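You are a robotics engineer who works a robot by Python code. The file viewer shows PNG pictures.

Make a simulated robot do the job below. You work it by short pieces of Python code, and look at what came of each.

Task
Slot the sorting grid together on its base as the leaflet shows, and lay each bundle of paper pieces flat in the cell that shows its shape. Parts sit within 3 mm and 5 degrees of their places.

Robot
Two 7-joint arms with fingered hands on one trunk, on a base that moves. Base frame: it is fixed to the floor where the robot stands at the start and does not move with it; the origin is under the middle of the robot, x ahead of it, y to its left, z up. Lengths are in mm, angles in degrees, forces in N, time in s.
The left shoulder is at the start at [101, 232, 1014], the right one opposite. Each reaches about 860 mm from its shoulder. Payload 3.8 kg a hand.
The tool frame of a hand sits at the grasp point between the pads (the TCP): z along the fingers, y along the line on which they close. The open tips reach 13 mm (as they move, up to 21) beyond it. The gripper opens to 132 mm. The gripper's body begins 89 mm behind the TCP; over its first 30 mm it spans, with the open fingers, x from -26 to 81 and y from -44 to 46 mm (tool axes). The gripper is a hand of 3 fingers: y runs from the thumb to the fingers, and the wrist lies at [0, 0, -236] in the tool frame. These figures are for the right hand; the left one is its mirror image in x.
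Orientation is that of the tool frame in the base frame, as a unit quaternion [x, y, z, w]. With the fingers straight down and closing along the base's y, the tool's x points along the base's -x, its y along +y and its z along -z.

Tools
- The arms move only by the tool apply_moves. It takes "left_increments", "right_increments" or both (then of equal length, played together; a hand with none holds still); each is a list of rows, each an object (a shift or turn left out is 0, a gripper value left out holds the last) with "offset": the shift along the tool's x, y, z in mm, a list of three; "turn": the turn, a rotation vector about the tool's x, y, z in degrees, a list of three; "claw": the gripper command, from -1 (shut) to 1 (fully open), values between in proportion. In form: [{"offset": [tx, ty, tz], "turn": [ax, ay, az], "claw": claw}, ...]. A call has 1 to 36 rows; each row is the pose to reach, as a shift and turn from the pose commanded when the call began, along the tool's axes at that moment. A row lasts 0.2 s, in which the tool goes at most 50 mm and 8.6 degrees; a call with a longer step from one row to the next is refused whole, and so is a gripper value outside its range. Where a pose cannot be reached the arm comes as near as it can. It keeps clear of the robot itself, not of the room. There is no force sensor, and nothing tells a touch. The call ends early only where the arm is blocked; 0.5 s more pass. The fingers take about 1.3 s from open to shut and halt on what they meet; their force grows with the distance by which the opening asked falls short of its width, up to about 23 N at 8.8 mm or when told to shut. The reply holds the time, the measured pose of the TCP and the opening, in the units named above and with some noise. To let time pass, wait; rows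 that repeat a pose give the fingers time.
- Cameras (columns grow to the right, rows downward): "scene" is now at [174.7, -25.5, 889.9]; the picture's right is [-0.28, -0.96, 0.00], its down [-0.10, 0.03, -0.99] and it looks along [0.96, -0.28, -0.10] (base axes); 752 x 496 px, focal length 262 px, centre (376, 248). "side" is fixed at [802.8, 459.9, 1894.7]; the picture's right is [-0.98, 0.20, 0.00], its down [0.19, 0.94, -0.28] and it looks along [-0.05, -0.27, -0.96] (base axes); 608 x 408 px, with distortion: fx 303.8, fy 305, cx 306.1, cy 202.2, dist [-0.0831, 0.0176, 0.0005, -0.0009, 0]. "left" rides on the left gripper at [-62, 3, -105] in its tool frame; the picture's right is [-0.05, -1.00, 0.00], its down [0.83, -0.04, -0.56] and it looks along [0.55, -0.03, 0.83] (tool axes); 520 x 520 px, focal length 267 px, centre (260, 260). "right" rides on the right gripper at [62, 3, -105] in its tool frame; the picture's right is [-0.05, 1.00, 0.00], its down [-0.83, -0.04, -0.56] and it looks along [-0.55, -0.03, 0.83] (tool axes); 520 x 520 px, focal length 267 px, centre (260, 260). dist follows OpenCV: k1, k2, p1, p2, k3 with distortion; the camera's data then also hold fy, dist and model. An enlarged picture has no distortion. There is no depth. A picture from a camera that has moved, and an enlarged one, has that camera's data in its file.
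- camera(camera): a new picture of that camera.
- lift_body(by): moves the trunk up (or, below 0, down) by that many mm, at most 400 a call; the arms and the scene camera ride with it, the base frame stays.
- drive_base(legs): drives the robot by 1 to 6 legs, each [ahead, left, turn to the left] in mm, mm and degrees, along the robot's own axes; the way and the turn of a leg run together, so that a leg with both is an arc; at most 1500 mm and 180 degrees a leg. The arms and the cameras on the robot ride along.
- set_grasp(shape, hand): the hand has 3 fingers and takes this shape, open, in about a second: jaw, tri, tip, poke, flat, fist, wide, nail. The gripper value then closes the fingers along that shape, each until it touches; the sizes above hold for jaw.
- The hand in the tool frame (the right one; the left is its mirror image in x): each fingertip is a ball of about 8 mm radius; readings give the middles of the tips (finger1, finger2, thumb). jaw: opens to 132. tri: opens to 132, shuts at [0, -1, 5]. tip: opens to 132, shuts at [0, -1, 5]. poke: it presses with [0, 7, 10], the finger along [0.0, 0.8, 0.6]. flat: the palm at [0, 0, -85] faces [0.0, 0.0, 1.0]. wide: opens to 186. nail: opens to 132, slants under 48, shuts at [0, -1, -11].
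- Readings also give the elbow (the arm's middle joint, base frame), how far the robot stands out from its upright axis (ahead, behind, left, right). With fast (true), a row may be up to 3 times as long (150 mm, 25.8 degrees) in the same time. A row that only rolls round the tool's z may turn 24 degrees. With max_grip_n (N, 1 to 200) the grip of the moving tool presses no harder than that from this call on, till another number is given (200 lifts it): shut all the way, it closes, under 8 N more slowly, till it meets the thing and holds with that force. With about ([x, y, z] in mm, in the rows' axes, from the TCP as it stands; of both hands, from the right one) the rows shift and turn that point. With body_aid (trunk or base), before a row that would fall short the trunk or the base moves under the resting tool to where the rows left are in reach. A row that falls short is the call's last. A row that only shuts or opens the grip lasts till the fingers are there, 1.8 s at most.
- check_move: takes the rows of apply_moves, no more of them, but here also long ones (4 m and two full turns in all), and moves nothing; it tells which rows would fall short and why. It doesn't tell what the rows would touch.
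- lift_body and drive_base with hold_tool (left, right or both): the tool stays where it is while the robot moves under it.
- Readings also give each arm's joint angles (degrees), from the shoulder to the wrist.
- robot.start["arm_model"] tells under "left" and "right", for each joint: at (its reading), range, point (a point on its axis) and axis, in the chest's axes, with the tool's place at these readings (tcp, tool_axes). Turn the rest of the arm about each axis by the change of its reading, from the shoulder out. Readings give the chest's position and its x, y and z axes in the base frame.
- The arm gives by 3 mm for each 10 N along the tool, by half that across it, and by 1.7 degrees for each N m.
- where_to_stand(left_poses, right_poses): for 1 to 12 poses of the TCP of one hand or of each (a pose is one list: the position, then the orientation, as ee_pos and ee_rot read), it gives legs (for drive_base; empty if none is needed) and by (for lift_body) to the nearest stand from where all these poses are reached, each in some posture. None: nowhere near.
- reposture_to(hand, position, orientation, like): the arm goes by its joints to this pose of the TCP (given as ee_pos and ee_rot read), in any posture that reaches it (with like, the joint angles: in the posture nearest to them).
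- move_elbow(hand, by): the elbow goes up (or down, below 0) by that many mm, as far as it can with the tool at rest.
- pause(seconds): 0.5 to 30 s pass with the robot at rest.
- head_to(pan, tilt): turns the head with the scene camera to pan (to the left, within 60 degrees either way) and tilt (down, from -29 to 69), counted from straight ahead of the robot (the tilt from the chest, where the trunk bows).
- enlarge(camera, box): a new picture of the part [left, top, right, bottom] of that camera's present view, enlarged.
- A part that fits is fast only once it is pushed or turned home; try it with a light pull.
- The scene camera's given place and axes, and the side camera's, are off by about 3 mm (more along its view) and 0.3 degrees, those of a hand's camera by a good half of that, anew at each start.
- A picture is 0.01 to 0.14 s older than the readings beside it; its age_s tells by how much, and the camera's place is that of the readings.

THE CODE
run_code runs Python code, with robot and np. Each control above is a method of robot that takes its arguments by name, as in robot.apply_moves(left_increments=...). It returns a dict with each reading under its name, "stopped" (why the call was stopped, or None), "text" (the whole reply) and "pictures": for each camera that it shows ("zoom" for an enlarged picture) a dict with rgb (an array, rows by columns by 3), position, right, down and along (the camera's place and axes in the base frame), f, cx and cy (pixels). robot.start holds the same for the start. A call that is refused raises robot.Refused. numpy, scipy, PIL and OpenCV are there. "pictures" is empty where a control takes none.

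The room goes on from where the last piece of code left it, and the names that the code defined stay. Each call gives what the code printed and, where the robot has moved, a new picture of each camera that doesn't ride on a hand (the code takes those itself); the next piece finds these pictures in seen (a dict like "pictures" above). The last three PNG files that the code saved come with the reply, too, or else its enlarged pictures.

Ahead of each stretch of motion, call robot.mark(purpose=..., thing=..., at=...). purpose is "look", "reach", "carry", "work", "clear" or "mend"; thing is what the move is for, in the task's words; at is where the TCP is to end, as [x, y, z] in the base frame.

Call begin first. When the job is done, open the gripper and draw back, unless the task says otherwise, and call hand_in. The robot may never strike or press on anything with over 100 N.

Request:
begin()

```text
The code runs in /workdir/runs/start0.
t: 0.0
left_ee_pos: [338.5, 154.7, 1071.6]
left_ee_rot: [0.0, 1.0, 0.0, -0.001]
left_grip_width: 131.8
left_shape: jaw
left_fingertips: [[-12.0, 73.8, 4.8], [12.5, 74.7, 4.4], [-0.1, -76.2, 3.7]]
left_joint angles: [144.1, 71.1, -52.8, 114.5, -45.5, 115.2, 1.3]
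left_elbow: [322.9, 414.2, 1162.1]
right_ee_pos: [281.1, -117.1, 1102.2]
right_ee_rot: [0.0, 1.0, -0.001, 0.0]
right_grip_width: 131.5
right_shape: jaw
right_fingertips: [[11.5, 73.1, 5.0], [-11.6, 74.0, 4.6], [0.3, -75.6, 3.6]]
right_joint angles: [149.9, 62.5, -47.5, 114.3, 142.3, -115.2, 15.9]
right_elbow: [335.8, -369.7, 1189.9]
trunk travel left (down, up): [-300.0, 182.0]
robot x, y, heading: [5.3, 2.8, 0.3]
stands out: [426.0, 289.0, 487.0, 445.0]
chest position: [55.1, 0.6, 1002.3]
chest axes: [[0.8433, 0.0, -0.5375], [0.0, 1.0, 0.0], [0.5375, 0.0, 0.8433]]
head pan, tilt: [-16.1, 5.9]
at 0 s; pictures: scene, side
```

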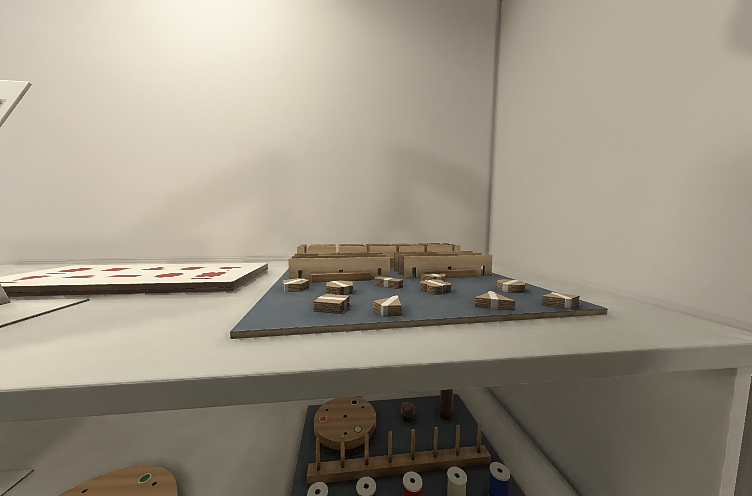

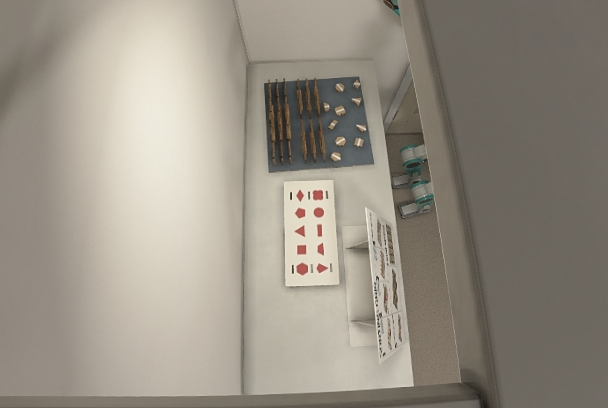

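```python
from PIL import Image
import json
print(robot.start.keys())
print(robot.start['arm_model'])
def save(p,name):
    Image.fromarray(p['rgb']).save(name)
r=robot.enlarge(camera='side',box=[340,195,440,375]); z=r['pictures']['zoom']; save(z,'a.png'); print({k:v for k,v in z.items() if k!='rgb'}, z['rgb'].shape)
r=robot.enlarge(camera='side',box=[255,65,385,180]); z=r['pictures']['zoom']; save(z,'b.png'); print({k:v for k,v in z.items() if k!='rgb'}, z['rgb'].shape)
r=robot.enlarge(camera='side',box=[260,175,370,295]); z=r['pictures']['zoom']; save(z,'c.png'); print({k:v for k,v in z.items() if k!='rgb'}, z['rgb'].shape)
```

```text
dict_keys(['stopped', 'text', 't', 'left_ee_pos', 'left_ee_rot', 'left_grip_width', 'left_shape', 'left_fingertips', 'left_joint angles', 'left_elbow', 'right_ee_pos', 'right_ee_rot', 'right_grip_width', 'right_shape', 'right_fingertips', 'right_joint angles', 'right_elbow', 'trunk travel left (down, up)', 'robot x, y, heading', 'stands out', 'chest position', 'chest axes', 'head pan, tilt', 'pictures', 'arm_model'])
{'left': {'at': [144.15, 71.12, -52.78, 114.48, -45.55, 115.16, 1.31], 'range': [[-66.0, 170.0], [-23.0, 147.0], [-147.0, 147.0], [2.0, 144.0], [-164.0, 164.0], [-115.0, 115.0], [-172.0, 172.0]], 'point': [[20.0, 173.9, 0.0], [31.9, 232.0, 35.3], [65.3, 293.0, 102.5], [139.8, 414.6, 279.9], [124.2, 336.8, 340.3], [74.5, 153.7, 410.7], [104.0, 153.7, 364.3]], 'axis': [[0.0, -0.9553, -0.2955], [-0.8105, -0.1731, 0.5595], [-0.3448, -0.6312, -0.6947], [0.9318, -0.3195, -0.1722], [0.246, 0.9048, -0.3477], [0.8431, -0.0227, 0.5373], [-0.5375, 0.0003, 0.8433]], 'slides': [False, False, False, False, False, False, False], 'tcp': [201.5, 153.6, 211.3], 'tool_axes': [[-0.8433, -0.0002, -0.5375], [0.0, 1.0, -0.0003], [0.5375, -0.0003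, -0.8433]]}, 'right': {'at': [149.9, 62.54, -47.51, 114.29, 142.28, -115.17, 15.92], 'range': [[-66.0, 170.0], [-23.0, 147.0], [-147.0, 147.0], [2.0, 144.0], [-164.0, 164.0], [-115.0, 115.0], [-172.0, 172.0]], 'point': [[20.0, -173.9, 0.0], [30.2, -231.7, 36.3], [64.3, -280.0, 112.9], [134.4, -371.3, 309.3], [98.2, -293.0, 359.4], [9.6, -116.9, 405.0], [39.2, -116.9, 358.6]], 'axis': [[0.0, -0.9553, 0.2955], [0.8652, -0.1482, -0.4791], [0.3524, -0.4999, 0.7911], [-0.8789, -0.4671, 0.0964], [-0.4379, 0.8704, 0.2252], [0.8109, 0.2742, 0.517], [0.5376, 0.0001, -0.8432]], 'slides': [False, False, False, False, False, False, False], 'tcp': [136.7, -116.8, 205.7], 'tool_axes': [[-0.8432, 0.0, -0.5376], [0.0, 1.0, 0.0], [0.5376, 0.0001, -0.8432]]}}
{'position': array([ 802.8,  459.9, 1894.7]), 'right': array([-0.9805,  0.1968,  0.    ]), 'down': array([ 0.1889,  0.9415, -0.2791]), 'along': array([-0.0549, -0.2737, -0.9603]), 'f': 666.2, 'cx': 113.3, 'cy': 16.0, 'age_s': 0.032} (410, 608, 3)
{'position': array([ 802.8,  459.9, 1894.7]), 'right': array([-0.9805,  0.1968,  0.    ]), 'down': array([ 0.1889,  0.9415, -0.2791]), 'along': array([-0.0549, -0.2737, -0.9603]), 'f': 1056.6, 'cx': 253.7, 'cy': 486.5, 'age_s': 0.032} (410, 608, 3)
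{'position': array([ 802.8,  459.9, 1894.7]), 'right': array([-0.9805,  0.1968,  0.    ]), 'down': array([ 0.1889,  0.9415, -0.2791]), 'along': array([-0.0549, -0.2737, -0.9603]), 'f': 1031.0, 'cx': 272.9, 'cy': 92.4, 'age_s': 0.032} (410, 608, 3)
at 0 s; pictures: a.png, b.png, c.png
```

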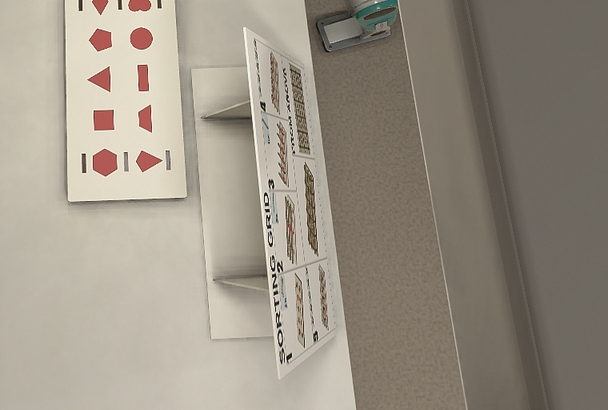

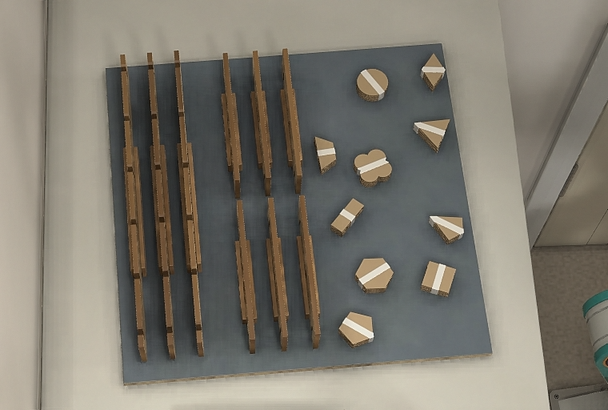

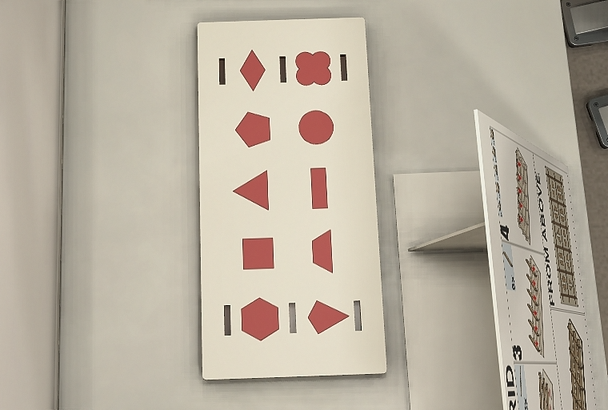

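```python
def info(z): return {k:(np.round(v,4).tolist() if isinstance(v,np.ndarray) else v) for k,v in z.items() if k!='rgb'}
r=robot.camera(camera='left'); z=r['pictures']['left']; save(z,'a.png'); print(info(z))
r=robot.camera(camera='right'); z=r['pictures']['right']; save(z,'b.png'); print(info(z))
r=robot.enlarge(camera='scene',box=[270,220,520,340]); z=r['pictures']['zoom']; save(z,'c.png'); print(info(z))
print(info(robot.start['pictures']['scene']));print(info(robot.start['pictures']['side']))
```

```text
{'position': [400.1, 157.0, 1176.0], 'right': [0.0508, -0.9987, -0.0012], 'down': [-0.8304, -0.043, 0.5556], 'along': [-0.5549, -0.0272, -0.8315], 'f': 267.2, 'cx': 260.0, 'cy': 260.0, 'age_s': 0.048}
{'position': [218.3, -113.8, 1206.9], 'right': [0.052, 0.9986, 0.0001], 'down': [0.8293, -0.0431, 0.5571], 'along': [0.5564, -0.0289, -0.8304], 'f': 267.2, 'cx': 260.0, 'cy': 260.0, 'age_s': 0.044}
{'position': [174.7, -25.5, 889.9], 'right': [-0.2767, -0.961, 0.0], 'down': [-0.0989, 0.0285, -0.9947], 'along': [0.9559, -0.2752, -0.1029], 'f': 787.4, 'cx': 318.8, 'cy': 151.7, 'age_s': 0.045}
{'position': [174.7, -25.5, 889.9], 'right': [-0.2767, -0.961, 0.0], 'down': [-0.0989, 0.0285, -0.9947], 'along': [0.9559, -0.2752, -0.1029], 'f': 261.8, 'cx': 376.0, 'cy': 248.0, 'age_s': 0.045}
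{'position': [802.8, 459.9, 1894.7], 'right': [-0.9805, 0.1968, 0.0], 'down': [0.1889, 0.9415, -0.2791], 'along': [-0.0549, -0.2737, -0.9603], 'f': 303.8, 'cx': 306.1, 'cy': 202.2, 'fy': 305.0, 'dist': [-0.0831, 0.0176, 0.0005, -0.0009, 0.0], 'model': 'radial', 'age_s': 0.032}
at 0 s; pictures: a.png, b.png, c.png
```

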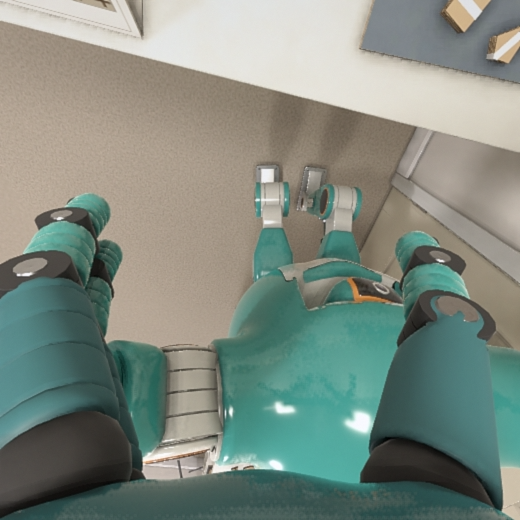

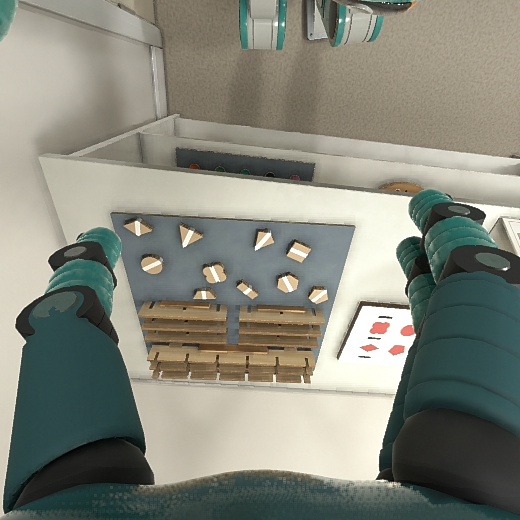

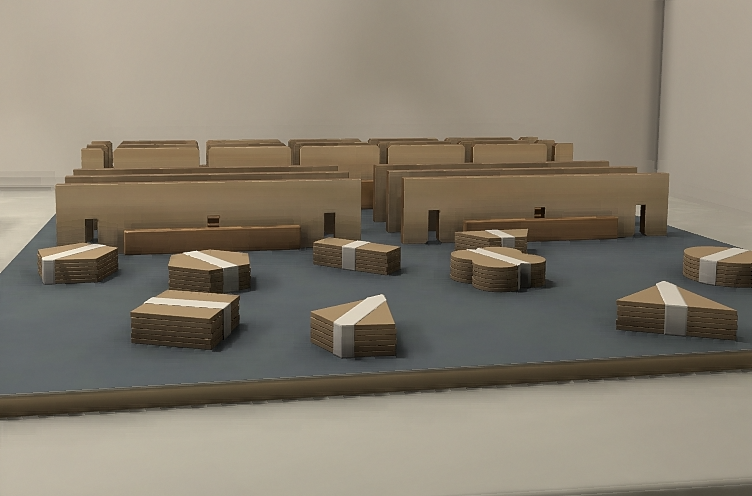

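```python
robot.mark(purpose='look',thing='leaflet',at=[281,-117,1102])
r=robot.head_to(pan=42,tilt=5)
print(r['text'])
r=robot.camera(camera='scene'); z=r['pictures']['scene']; print(info(z))
```

```text
t: 1.6
left_ee_pos: [338.5, 154.7, 1071.6]
left_ee_rot: [0.0, 1.0, 0.0, -0.001]
left_grip_width: 131.8
left_shape: jaw
left_fingertips: [[-12.0, 73.8, 4.8], [12.5, 74.7, 4.4], [-0.1, -76.2, 3.7]]
left_joint angles: [144.1, 71.1, -52.8, 114.5, -45.5, 115.2, 1.3]
left_elbow: [322.9, 414.2, 1162.1]
right_ee_pos: [281.1, -117.1, 1102.2]
right_ee_rot: [0.0, 1.0, -0.001, 0.0]
right_grip_width: 131.5
right_shape: jaw
right_fingertips: [[11.5, 73.1, 5.0], [-11.6, 74.0, 4.6], [0.3, -75.6, 3.6]]
right_joint angles: [149.9, 62.5, -47.5, 114.3, 142.3, -115.2, 15.9]
right_elbow: [335.8, -369.7, 1189.9]
trunk travel left (down, up): [-300.0, 182.0]
robot x, y, heading: [5.3, 2.8, 0.3]
stands out: [426.0, 289.0, 487.0, 445.0]
chest position: [55.1, 0.6, 1002.3]
chest axes: [[0.8432, 0.0, -0.5375], [0.0, 1.0, 0.0], [0.5375, 0.0, 0.8432]]
head pan, tilt: [34.4, 5.1]
cut short: leg 1
{'position': [162.0, 51.8, 891.3], 'right': [0.5642, -0.8256, 0.0], 'down': [-0.0731, -0.05, -0.9961], 'along': [0.8224, 0.562, -0.0885], 'f': 261.8, 'cx': 376.0, 'cy': 248.0, 'age_s': 0.03}
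at 2 s; pictures: scene, side
```

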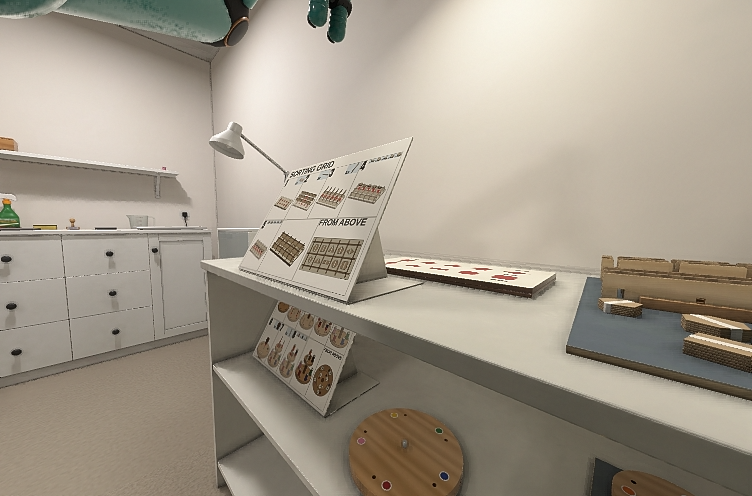

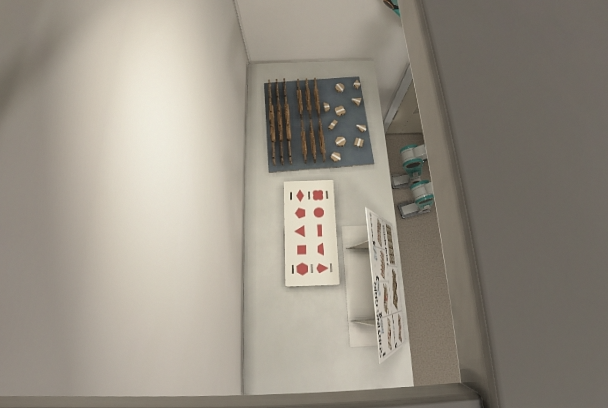

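```python
Z={}
def zoom(cam,box,name=None):
    r=robot.enlarge(camera=cam,box=[int(b) for b in box]); z=r['pictures']['zoom']
    if name: save(z,name)
    return z
Z['leaf']=zoom('scene',[230,130,430,310],'a.png')
Z['leaf1']=zoom('scene',[265,145,405,230],'b.png')
Z['leaf2']=zoom('scene',[240,205,380,295],'c.png')
```

```text
at 2 s; pictures: a.png, b.png, c.png
```

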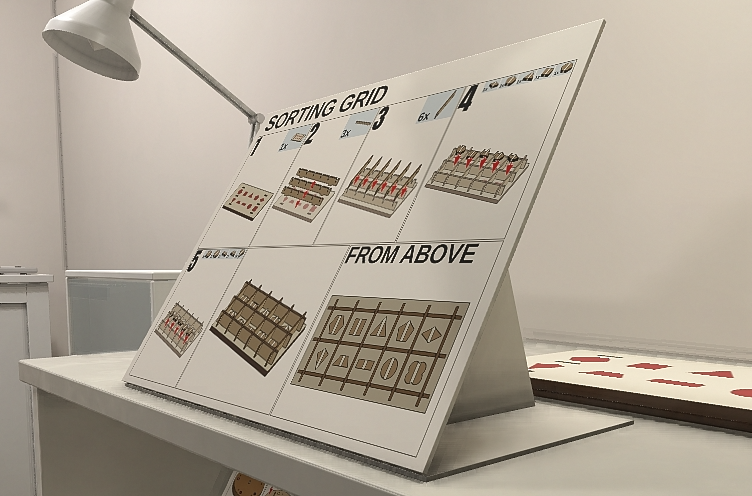

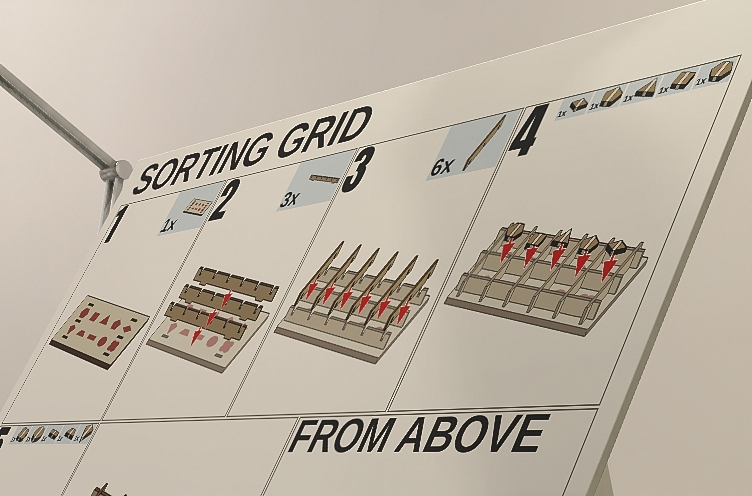

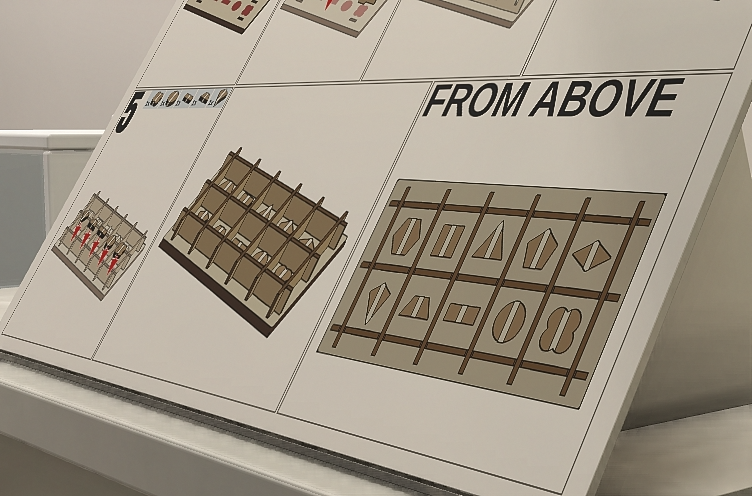

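```python
import cv2
def pix2ray(z,u,v):
    d=np.array(z['along'])+np.array(z['right'])*(u-z['cx'])/z['f']+np.array(z['down'])*(v-z['cy'])/z['f']
    return d/np.linalg.norm(d)
def proj(z,P):
    P=np.asarray(P,float)-np.array(z['position'])
    a=P@np.array(z['along'])
    return np.stack([z['cx']+z['f']*(P@np.array(z['right']))/a, z['cy']+z['f']*(P@np.array(z['down']))/a],-1)
tiles=[zoom('scene',b) for b in ([260,150,385,233],[300,130,425,213],[235,205,360,288],[280,205,405,288],[270,225,395,308])]
zl=Z['leaf']
# leaflet corners in zl
c=np.array([[266,113],[604,19],[422,473],[123,380]],float)
W,Hh=2000,1400
Hm=cv2.getPerspectiveTransform(np.float32([[0,0],[W,0],[W,Hh],[0,Hh]]),np.float32(c))
out=cv2.warpPerspective(zl['rgb'],Hm,(W,Hh),flags=cv2.INTER_CUBIC|cv2.WARP_INVERSE_MAP)
for t in tiles:
    s=t['f']/zl['f']; A=np.array([[s,0,t['cx']-s*zl['cx']],[0,s,t['cy']-s*zl['cy']],[0,0,1]])
    o=cv2.warpPerspective(t['rgb'],A@Hm,(W,Hh),flags=cv2.INTER_CUBIC|cv2.WARP_INVERSE_MAP)
    m=cv2.warpPerspective(np.ones(t['rgb'].shape[:2],np.uint8),A@Hm,(W,Hh),flags=cv2.INTER_NEAREST|cv2.WARP_INVERSE_MAP)
    m=cv2.erode(m,np.ones((9,9),np.uint8))>0
    out[m]=o[m]
    print(t['f'])
Image.fromarray(out[100:800,:1050]).save('a.png');Image.fromarray(out[100:800,950:]).save('b.png');Image.fromarray(out[750:,:]).save('c.png')
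```

```text
1564.4
1564.4
1564.4
1564.4
1564.4
at 2 s; pictures: a.png, b.png, c.png
```

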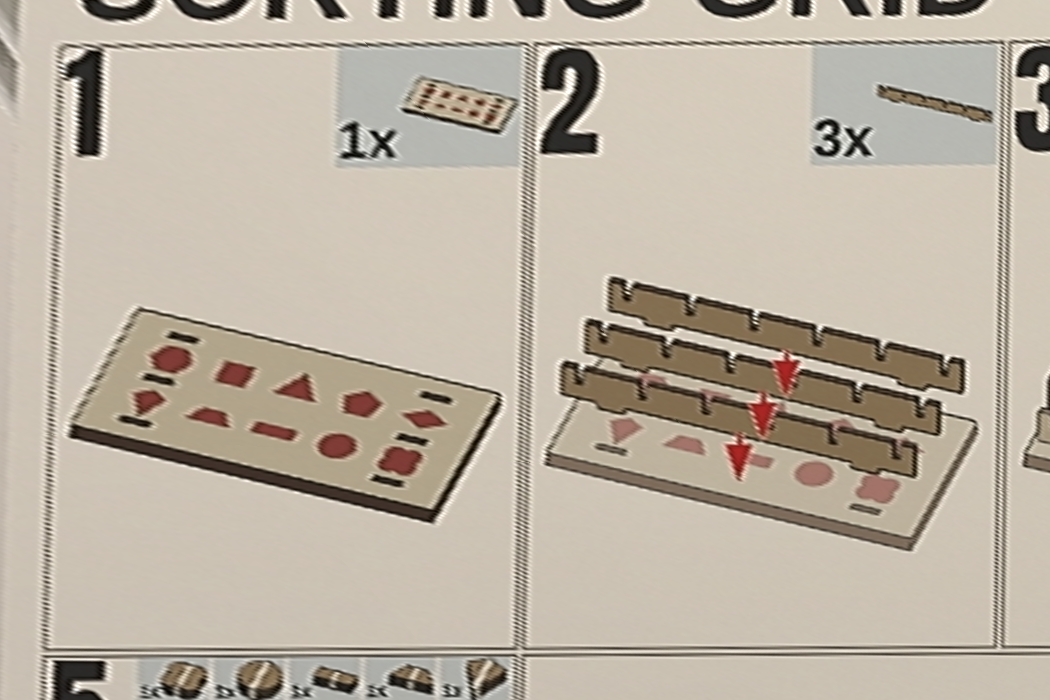

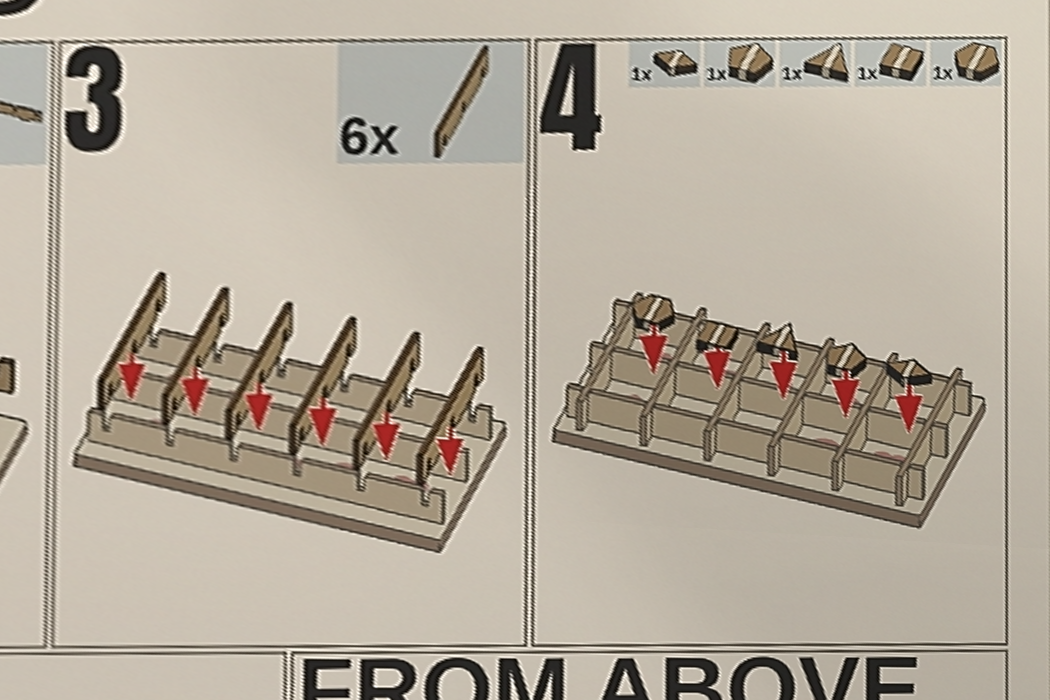

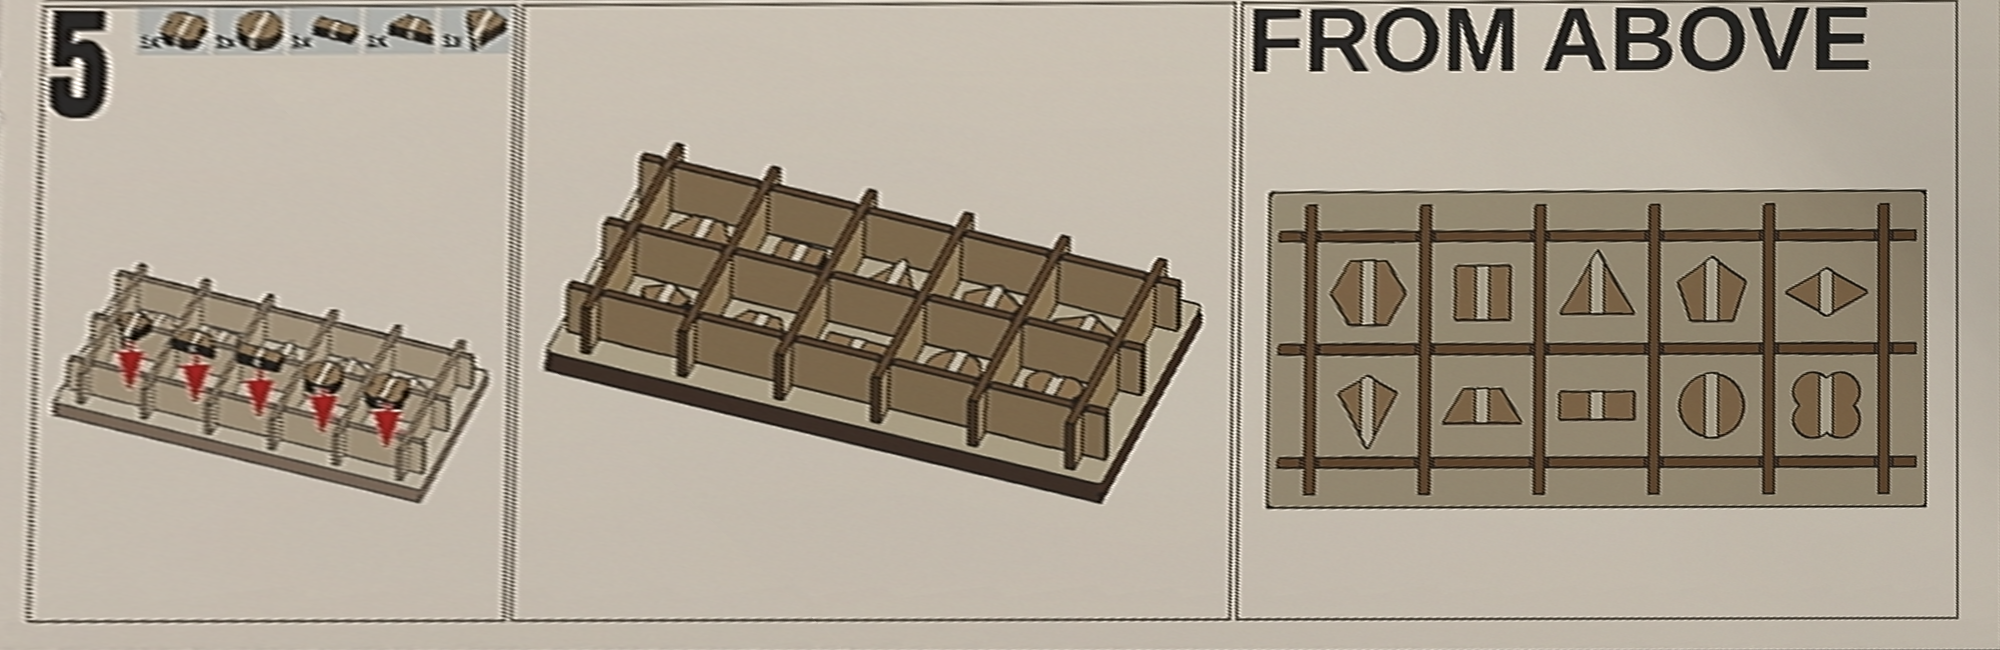

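```python
Z['r0']=zoom('right',[100,170,370,440],'a.png')
Z['s_base']=zoom('scene',[380,240,580,310],'b.png')
Z['s_tray']=zoom('scene',[580,240,752,360],'c.png')
for k in ['r0','s_base','s_tray']: print(info(Z[k]))
```

```text
{'position': [218.3, -113.8, 1206.9], 'right': [0.052, 0.9986, -0.0], 'down': [0.8292, -0.0431, 0.5572], 'along': [0.5564, -0.0289, -0.8304], 'f': 514.6, 'cx': 308.1, 'cy': 173.3, 'age_s': 0.029}
{'position': [162.0, 51.8, 891.3], 'right': [0.5642, -0.8256, 0.0], 'down': [-0.0731, -0.05, -0.9961], 'along': [0.8224, 0.562, -0.0885], 'f': 984.3, 'cx': -15.0, 'cy': 146.5, 'age_s': 0.03}
{'position': [162.0, 51.8, 891.3], 'right': [0.5642, -0.8256, 0.0], 'down': [-0.0731, -0.05, -0.9961], 'along': [0.8224, 0.562, -0.0885], 'f': 1082.0, 'cx': -802.1, 'cy': 33.1, 'age_s': 0.03}
at 2 s; pictures: a.png, b.png, c.png
```

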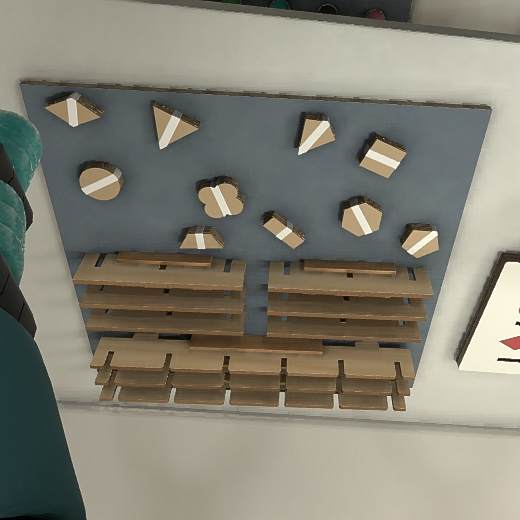

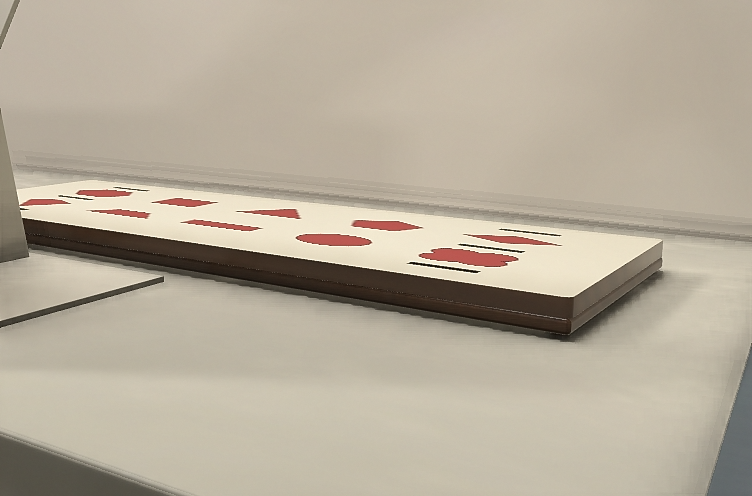

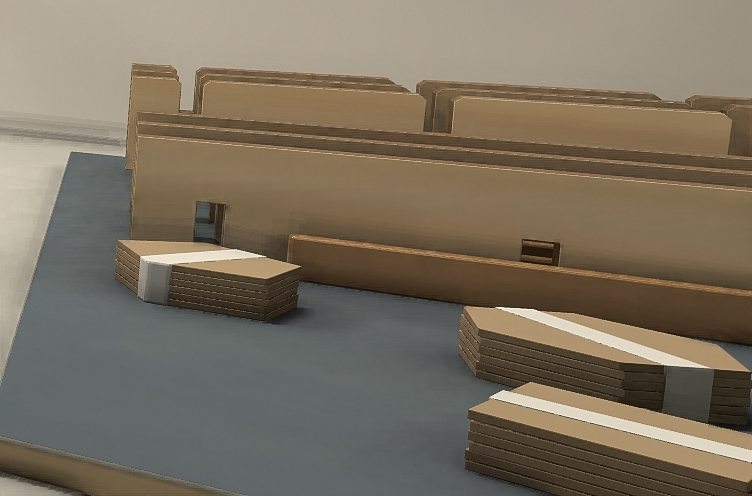

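```python
Z['r1']=zoom('right',[130,290,240,400],'a.png')
Z['r2']=zoom('right',[225,290,335,400],'b.png')
Z['r3']=zoom('right',[325,280,425,380],'c.png')
for k in ['r1','r2','r3']: print(info(Z[k]))
```

```text
{'position': [218.3, -113.8, 1206.9], 'right': [0.052, 0.9986, -0.0], 'down': [0.8292, -0.0431, 0.5572], 'along': [0.5564, -0.0289, -0.8304], 'f': 1263.1, 'cx': 614.5, 'cy': -141.8, 'age_s': 0.029}
{'position': [218.3, -113.8, 1206.9], 'right': [0.052, 0.9986, -0.0], 'down': [0.8292, -0.0431, 0.5572], 'along': [0.5564, -0.0289, -0.8304], 'f': 1263.1, 'cx': 165.5, 'cy': -141.8, 'age_s': 0.029}
{'position': [218.3, -113.8, 1206.9], 'right': [0.052, 0.9986, -0.0], 'down': [0.8292, -0.0431, 0.5572], 'along': [0.5564, -0.0289, -0.8304], 'f': 1389.4, 'cx': -338.0, 'cy': -104.0, 'age_s': 0.029}
at 2 s; pictures: a.png, b.png, c.png
```

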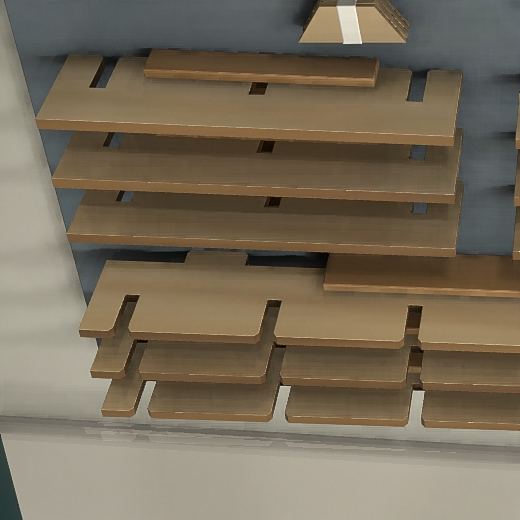

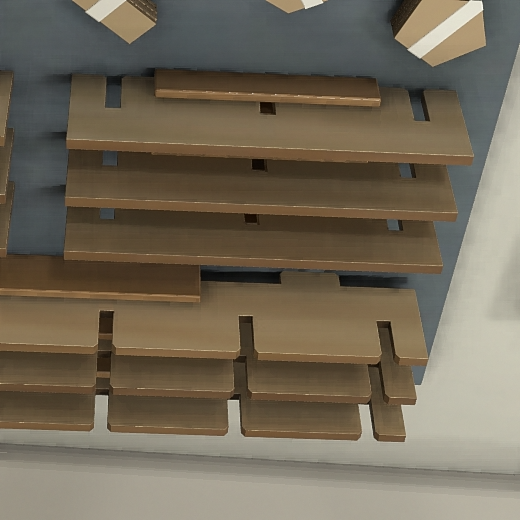

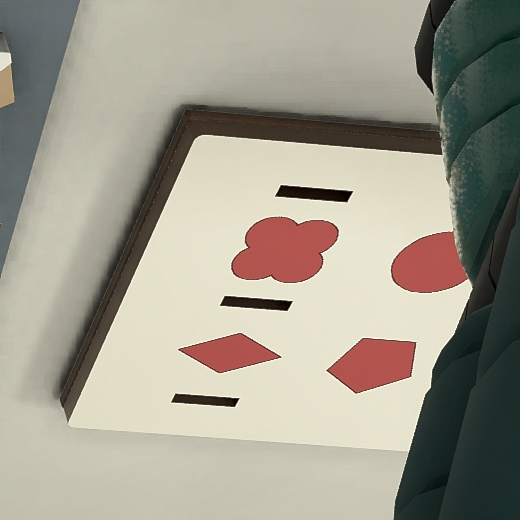

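```python
Z['sd_b1']=zoom('side',[262,172,363,240],'a.png')
Z['sd_b2']=zoom('side',[262,226,363,294],'b.png')
Z['sd_t1']=zoom('side',[255,68,356,136])
Z['sd_t2']=zoom('side',[258,110,359,178])
Z['sd_t3']=zoom('side',[300,68,401,136])
Z['sd_t4']=zoom('side',[300,110,401,178])
def tri(obs):
    A=np.zeros((3,3));b=np.zeros(3)
    for z,u,v in obs:
        d=pix2ray(z,u,v); M=np.eye(3)-np.outer(d,d); A+=M; b+=M@np.array(z['position'])
    P=np.linalg.solve(A,b)
    return P,[float(np.linalg.norm(np.cross(P-np.array(z['position']),pix2ray(z,u,v)))) for z,u,v in obs]
def onz(z,u,v,h):
    d=pix2ray(z,u,v); p=np.array(z['position']); return p+d*(h-p[2])/d[2]
save(Z['sd_t2'],'c.png')
```

```text
at 2 s; pictures: a.png, b.png, c.png
```

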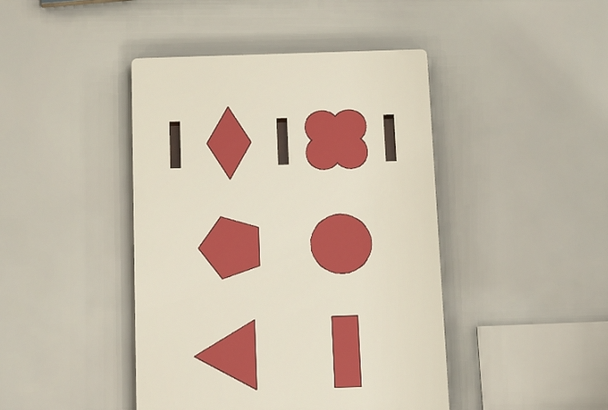

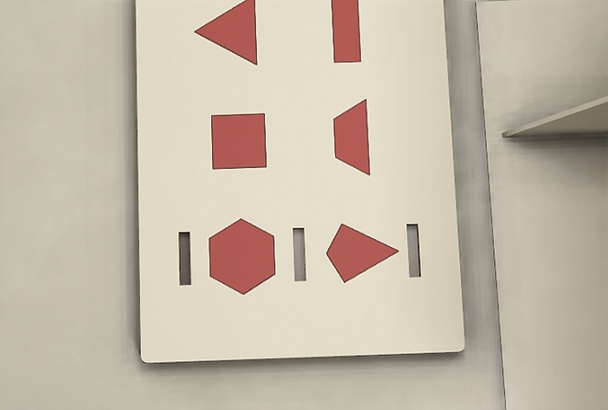

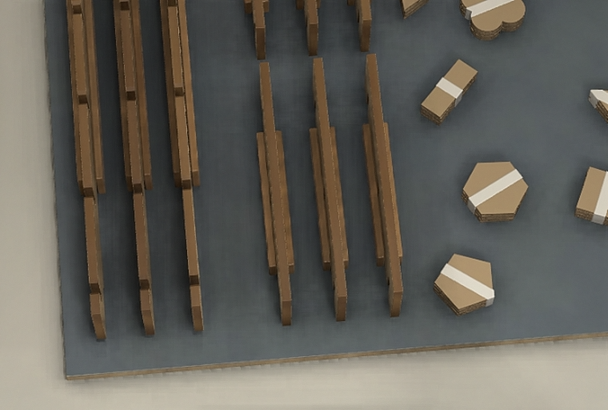

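```python
np.set_printoptions(precision=2,suppress=True,linewidth=160)
b1,r3,sb=Z['sd_b1'],Z['r3'],Z['s_base']
print(tri([(b1,228,106),(r3,178,349),(sb,562,245)]))
print(tri([(b1,231,180),(r3,281,357),(sb,463,235)]))
print(tri([(b1,228,106),(r3,178,349)]))
print(tri([(b1,231,180),(r3,281,357)]))
print(tri([(b1,206,143),(r3,221,373)]))
print(tri([(b1,251,142),(r3,240,333)]))
print('corner',tri([(b1,427,49),(r3,195,134),(sb,574,297)]))
print('corner',tri([(b1,131,58),(r3,67,428),(sb,663,240)]))
save(Z['sd_t1'],'a.png');save(Z['sd_t3'],'b.png');save(Z['sd_t4'],'c.png')
```

```text
(array([753.46,  91.89, 795.18]), [0.6580728002174595, 2.1826558542226917, 2.6060923076306683])
(array([761.35, 140.16, 794.77]), [0.9639905689786094, 2.252522245179917, 2.6466922908016475])
(array([753.23,  93.31, 796.87]), [0.2109736461410708, 0.2109736461412823])
(array([760.94, 141.42, 796.95]), [0.1787309909790096, 0.17873099097901424])
(array([771.34, 115.26, 797.27]), [0.6465487499645387, 0.6465487499643978])
(array([743.58, 119.6 , 796.74]), [0.15048396034736844, 0.15048396034755185])
corner (array([620.39,  78.59, 795.29]), [1.2046556677271048, 1.690966533161886, 2.7234132150949306])
corner (array([808.6 ,  47.82, 794.74]), [0.7076832893099174, 2.698129175043951, 2.7780078773763637])
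at 2 s; pictures: a.png, b.png, c.png
```

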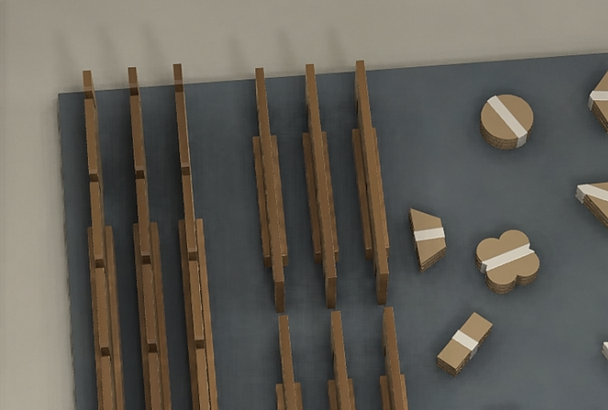

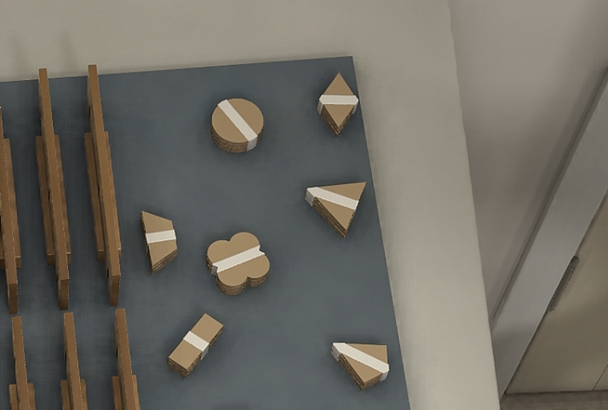

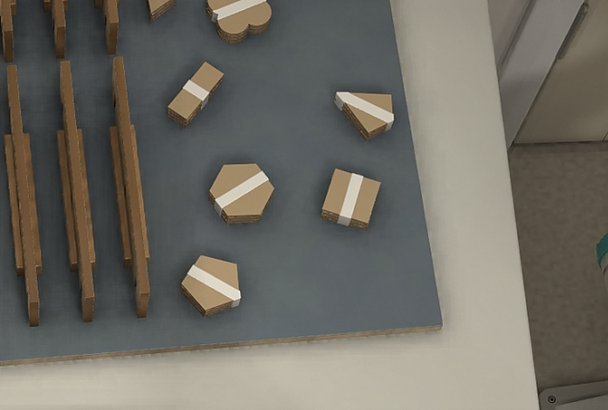

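```python
t1,t2,t3,t4,r0,r1,r2,st=[Z[k] for k in ['sd_t1','sd_t2','sd_t3','sd_t4','r0','r1','r2','s_tray']]
print('tray near-right',tri([(t3,352,57),(r0,21,84)]))
print('tray near-left',tri([(t4,441,324),(r0,491,108)]))
# short strip near right, -y top end
print('short R near, -y end', tri([(t1,364,60),(r1,37,120)]))
print('short R near, +y end', tri([(t1,387,275),(r1,454,137)]))
print('short L near, -y end', tri([(t2,376,54),(r2,67,139)]))
print('short L near, +y end', tri([(t2,401,287),(r2,472,156),(st,137,136)]))
print('long near, -y end', tri([(t1,182,64),(r1,80,331)]))
print('long near, +y end', tri([(t2,200,306),(r2,427,359),(st,131,77)]))
print('kite tip', tri([(t4,335,93),(r0,299,154)]))
print('tri tip', tri([(t3,366,182),(r0,153,103)]))
def crop(z,box,s=4,name='a.png',pts=None,ret=False):
    x0,y0,x1,y1=box
    im=cv2.resize(z['rgb'][y0:y1,x0:x1],None,fx=s,fy=s,interpolation=cv2.INTER_CUBIC).copy()
    st_=10 if s>=5 else 20 if s>=3 else 50
    for x in range((x0//st_+1)*st_,x1,st_):
        X=int((x-x0+.5)*s); cv2.line(im,(X,0),(X,8),(255,255,0),1); cv2.putText(im,str(x),(X-12,20),0,0.4,(255,255,0),1)
    for y in range((y0//st_+1)*st_,y1,st_):
        Y=int((y-y0+.5)*s); cv2.line(im,(0,Y),(8,Y),(255,255,0),1); cv2.putText(im,str(y),(10,Y+4),0,0.4,(255,255,0),1)
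    if pts is not None:
        for u,v in pts: cv2.drawMarker(im,(int((u-x0+.5)*s),int((v-y0+.5)*s)),(0,255,0),0,8,1)
    if name: Image.fromarray(im).save(name)
    if ret: return im
```

```text
tray near-right (array([ 394.87, -379.35,  778.88]), [1.3312881141864246, 1.3312881141865198])
tray near-left (array([441.11,  41.28, 781.8 ]), [1.7963543373856499, 1.7963543373855744])
short R near, -y end (array([ 594.14, -376.19,  824.29]), [1.81691768988047, 1.8169176898803208])
short R near, +y end (array([ 614.73, -202.1 ,  823.17]), [1.4354079481456097, 1.4354079481457795])
short L near, -y end (array([ 616.24, -175.87,  824.53]), [0.9784317491876042, 0.9784317491874451])
short L near, +y end (array([635.57,  -4.75, 825.31]), [0.7677620119402603, 1.860475665024819, 1.3333171339765162])
long near, -y end (array([ 722.9 , -391.34,  833.99]), [2.309649609616089, 2.309649609616071])
long near, +y end (array([765.75, -16.24, 832.54]), [1.5729877836668549, 1.8080011266440656, 2.3567600726619173])
kite tip (array([ 473.1 , -136.02,  793.74]), [0.4765788625843399, 0.4765788625842188])
tri tip (array([ 415.25, -263.03,  789.12]), [0.08881022033354227, 0.08881022033359479])
at 2 s; pictures: none, as the robot has not moved
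```

```python
Z['sd_l']=zoom('side',[340,195,440,375]); sl=Z['sd_l']
print('leaf top right',tri([(sl,245,28),(zl,604,19)]))
print('leaf top left',tri([(sl,279,378),(zl,266,113)]))
print('leaf bottom right',tri([(sl,302,66),(zl,422,473)]))
print('leaf bottom left',tri([(sl,337,333),(zl,123,380)]))
print('foot',tri([(sl,191,68),(zl,633,421)]))
Z['sd_all']=zoom('side',[200,0,480,408],'a.png'); 
Z['r_all']=robot.camera(camera='right')['pictures']['right']
ra=Z['r_all']
for p in [(39,156),(520,207),(132,378),(380,394)]: print(onz(ra,*p,775))
for p in [(178,116),(165,118),(130,20)]: print(onz(ra,*p,0))
la=robot.camera(camera='left')['pictures']['left']
for p in [(0,28),(520,152),(268,165),(315,165)]: print(onz(la,*p,775),onz(la,*p,20))
b2=Z['sd_b2']
print([onz(b2,*p,796.5) for p in [(141,363),(465,351),(185,258),(299,254),(414,251)]])
print([onz(b1,*p,796.5) for p in [(131,58),(427,49),(175,145),(282,141),(390,138)]])
```

```text
leaf top right (array([ 587.12,  266.51, 1043.77]), [1.4760102971385132, 1.4760102971385523])
leaf top left (array([ 651.65,  680.31, 1042.77]), [1.0499072656787294, 1.049907265678662])
leaf bottom right (array([441.3 , 293.09, 781.56]), [0.3697100084721434, 0.3697100084722459])
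leaf bottom left (array([503.63, 704.29, 783.4 ]), [0.020817261873106868, 0.020817261872788838])
foot (array([627.26, 258.53, 778.98]), [0.004998051459310746, 0.004998051459201546])
[ 296.92 -459.42  775.  ]
[421.43 322.88 775.  ]
[ 881.81 -502.81  775.  ]
[998.74 198.16 775.  ]
[ 318.17 -446.97    0.  ]
[ 322.48 -500.6     0.  ]
[  24.52 -545.49    0.  ]
[435.73 456.88 775.  ] [ 502.84 1021.62   20.  ]
[ 335.65 -215.2   775.  ] [ 214.27 -916.15   20.  ]
[299.52 140.74 775.  ] [110.1  110.11  20.  ]
[303.01  72.32 775.  ] [120.18 -87.16  20.  ]
[array([871.29, 433.41, 796.5 ]), array([684.27, 464.05, 796.5 ]), array([835.02, 379.5 , 796.5 ]), array([768.26, 390.53, 796.5 ]), array([700.96, 402.26, 796.5 ])]
[array([808.04,  48.95, 796.5 ]), array([620.79,  80.28, 796.5 ]), array([791.1 , 111.89, 796.5 ]), array([724.31, 122.59, 796.5 ]), array([656.96, 134.08, 796.5 ])]
at 2 s; pictures: a.png
```

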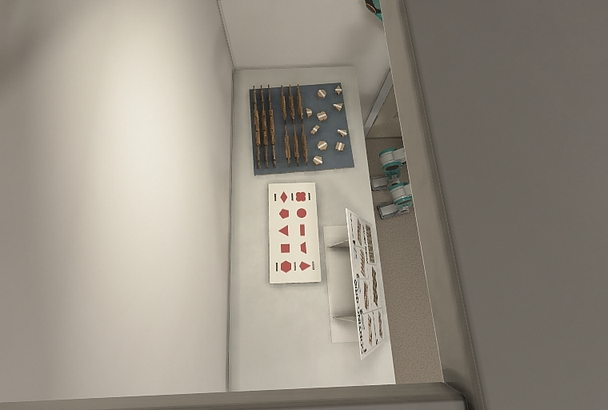

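```python
Z['f1']=zoom('scene',[270,0,395,83],'a.png')
Z['f2']=zoom('right',[0,200,260,460],'b.png')
Z['f3']=zoom('right',[300,170,520,390],'c.png')
print(info(Z['f1']))
```

```text
{'position': [162.0, 51.8, 891.3], 'right': [0.5642, -0.8256, 0.0], 'down': [-0.0731, -0.05, -0.9961], 'along': [0.8224, 0.562, -0.0885], 'f': 1564.4, 'cx': 636.0, 'cy': 1482.0, 'age_s': 0.03}
at 2 s; pictures: a.png, b.png, c.png
```

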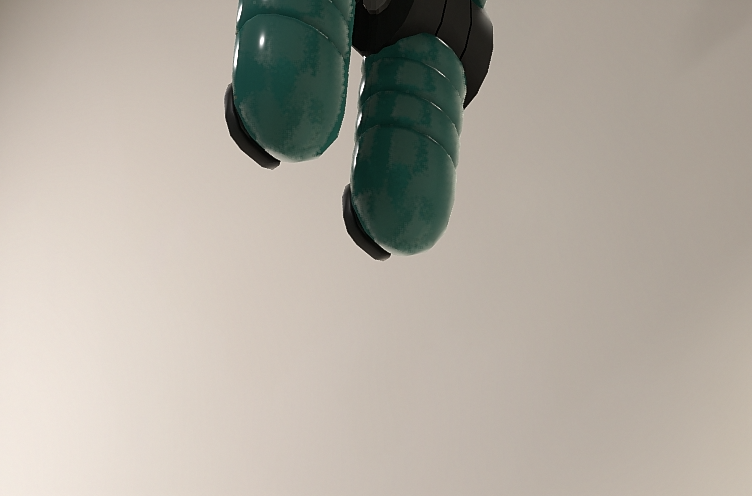

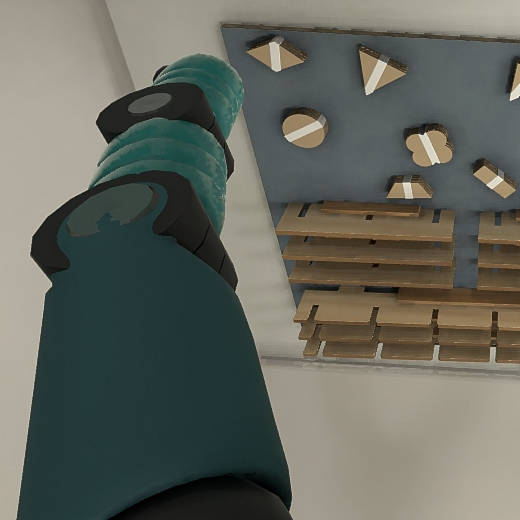

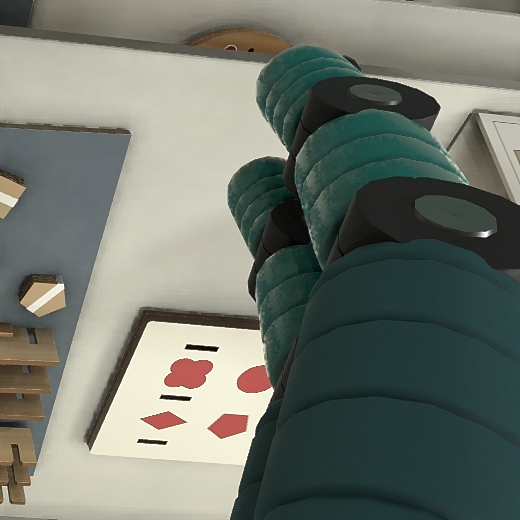

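```python
from scipy.spatial.transform import Rotation as Rot
from scipy.optimize import least_squares
AM=robot.start['arm_model']
def fk(hand,q,chestp,chestR):
    m=AM[hand]; R=np.eye(3); t=np.zeros(3); pts=[]
    for i in range(7):
        p=np.array(m['point'][i]); a=np.array(m['axis'][i]); a=a/np.linalg.norm(a)
        pts.append(R@p+t)
        Ri=Rot.from_rotvec(a*np.radians(q[i]-m['at'][i])).as_matrix()
        t=R@(p-Ri@p)+t; R=R@Ri
    tcp=R@np.array(m['tcp'])+t; Rt=R@np.array(m['tool_axes']).T
    return chestR@tcp+chestp, chestR@Rt, np.array([chestR@p+chestp for p in pts])
S=robot.start
cR=np.array(S['chest axes']).T; cp=np.array(S['chest position'])
print(fk('right',S['right_joint angles'],cp,cR))
def Rdown(yaw):
    # yaw 0: tool x=-X, y=+Y
    return Rot.from_euler('z',yaw,degrees=True).as_matrix()@np.diag([-1.,1,-1])
def pose(p,R): return [float(x) for x in p]+[float(x) for x in Rot.from_matrix(R).as_quat()]
C=np.array([746.3,256.6]); th=np.radians(-9.32); W_=np.array([np.cos(th),np.sin(th)]); U_=np.array([-np.sin(th),np.cos(th)])
ps=[pose([808,-211,825],Rdown(-96)),pose([808,-211,900],Rdown(-96)),pose([604,-289,815],Rdown(-96)),pose([425,-350,790],Rdown(0)),
    pose([*(C+68*W_),830],Rdown(-99)),pose([*(C+170*U_-34*W_),830],Rdown(-9)),pose([*(C+136*U_+34*W_),800],Rdown(-54)),pose([*(C+136*U_+34*W_),880],Rdown(-54))]
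print(robot.where_to_stand(right_poses=ps)['text'])
```

```text
(array([ 280.81, -116.21, 1102.23]), array([[-1., -0.,  0.],
       [-0.,  1., -0.],
       [-0., -0., -1.]]), array([[  71.97, -173.3 ,  991.55],
       [ 100.08, -231.1 , 1016.68],
       [ 170.04, -279.34, 1062.96],
       [ 334.79, -370.5 , 1190.92],
       [ 331.12, -292.19, 1252.6 ],
       [ 280.77, -116.1 , 1338.62],
       [ 280.79, -116.15, 1283.58]]))
legs: [[75.0, 150.0, 0.0], [0.0, 0.0, 60.0]]
by: 100.0
at 2 s; pictures: scene, side
```

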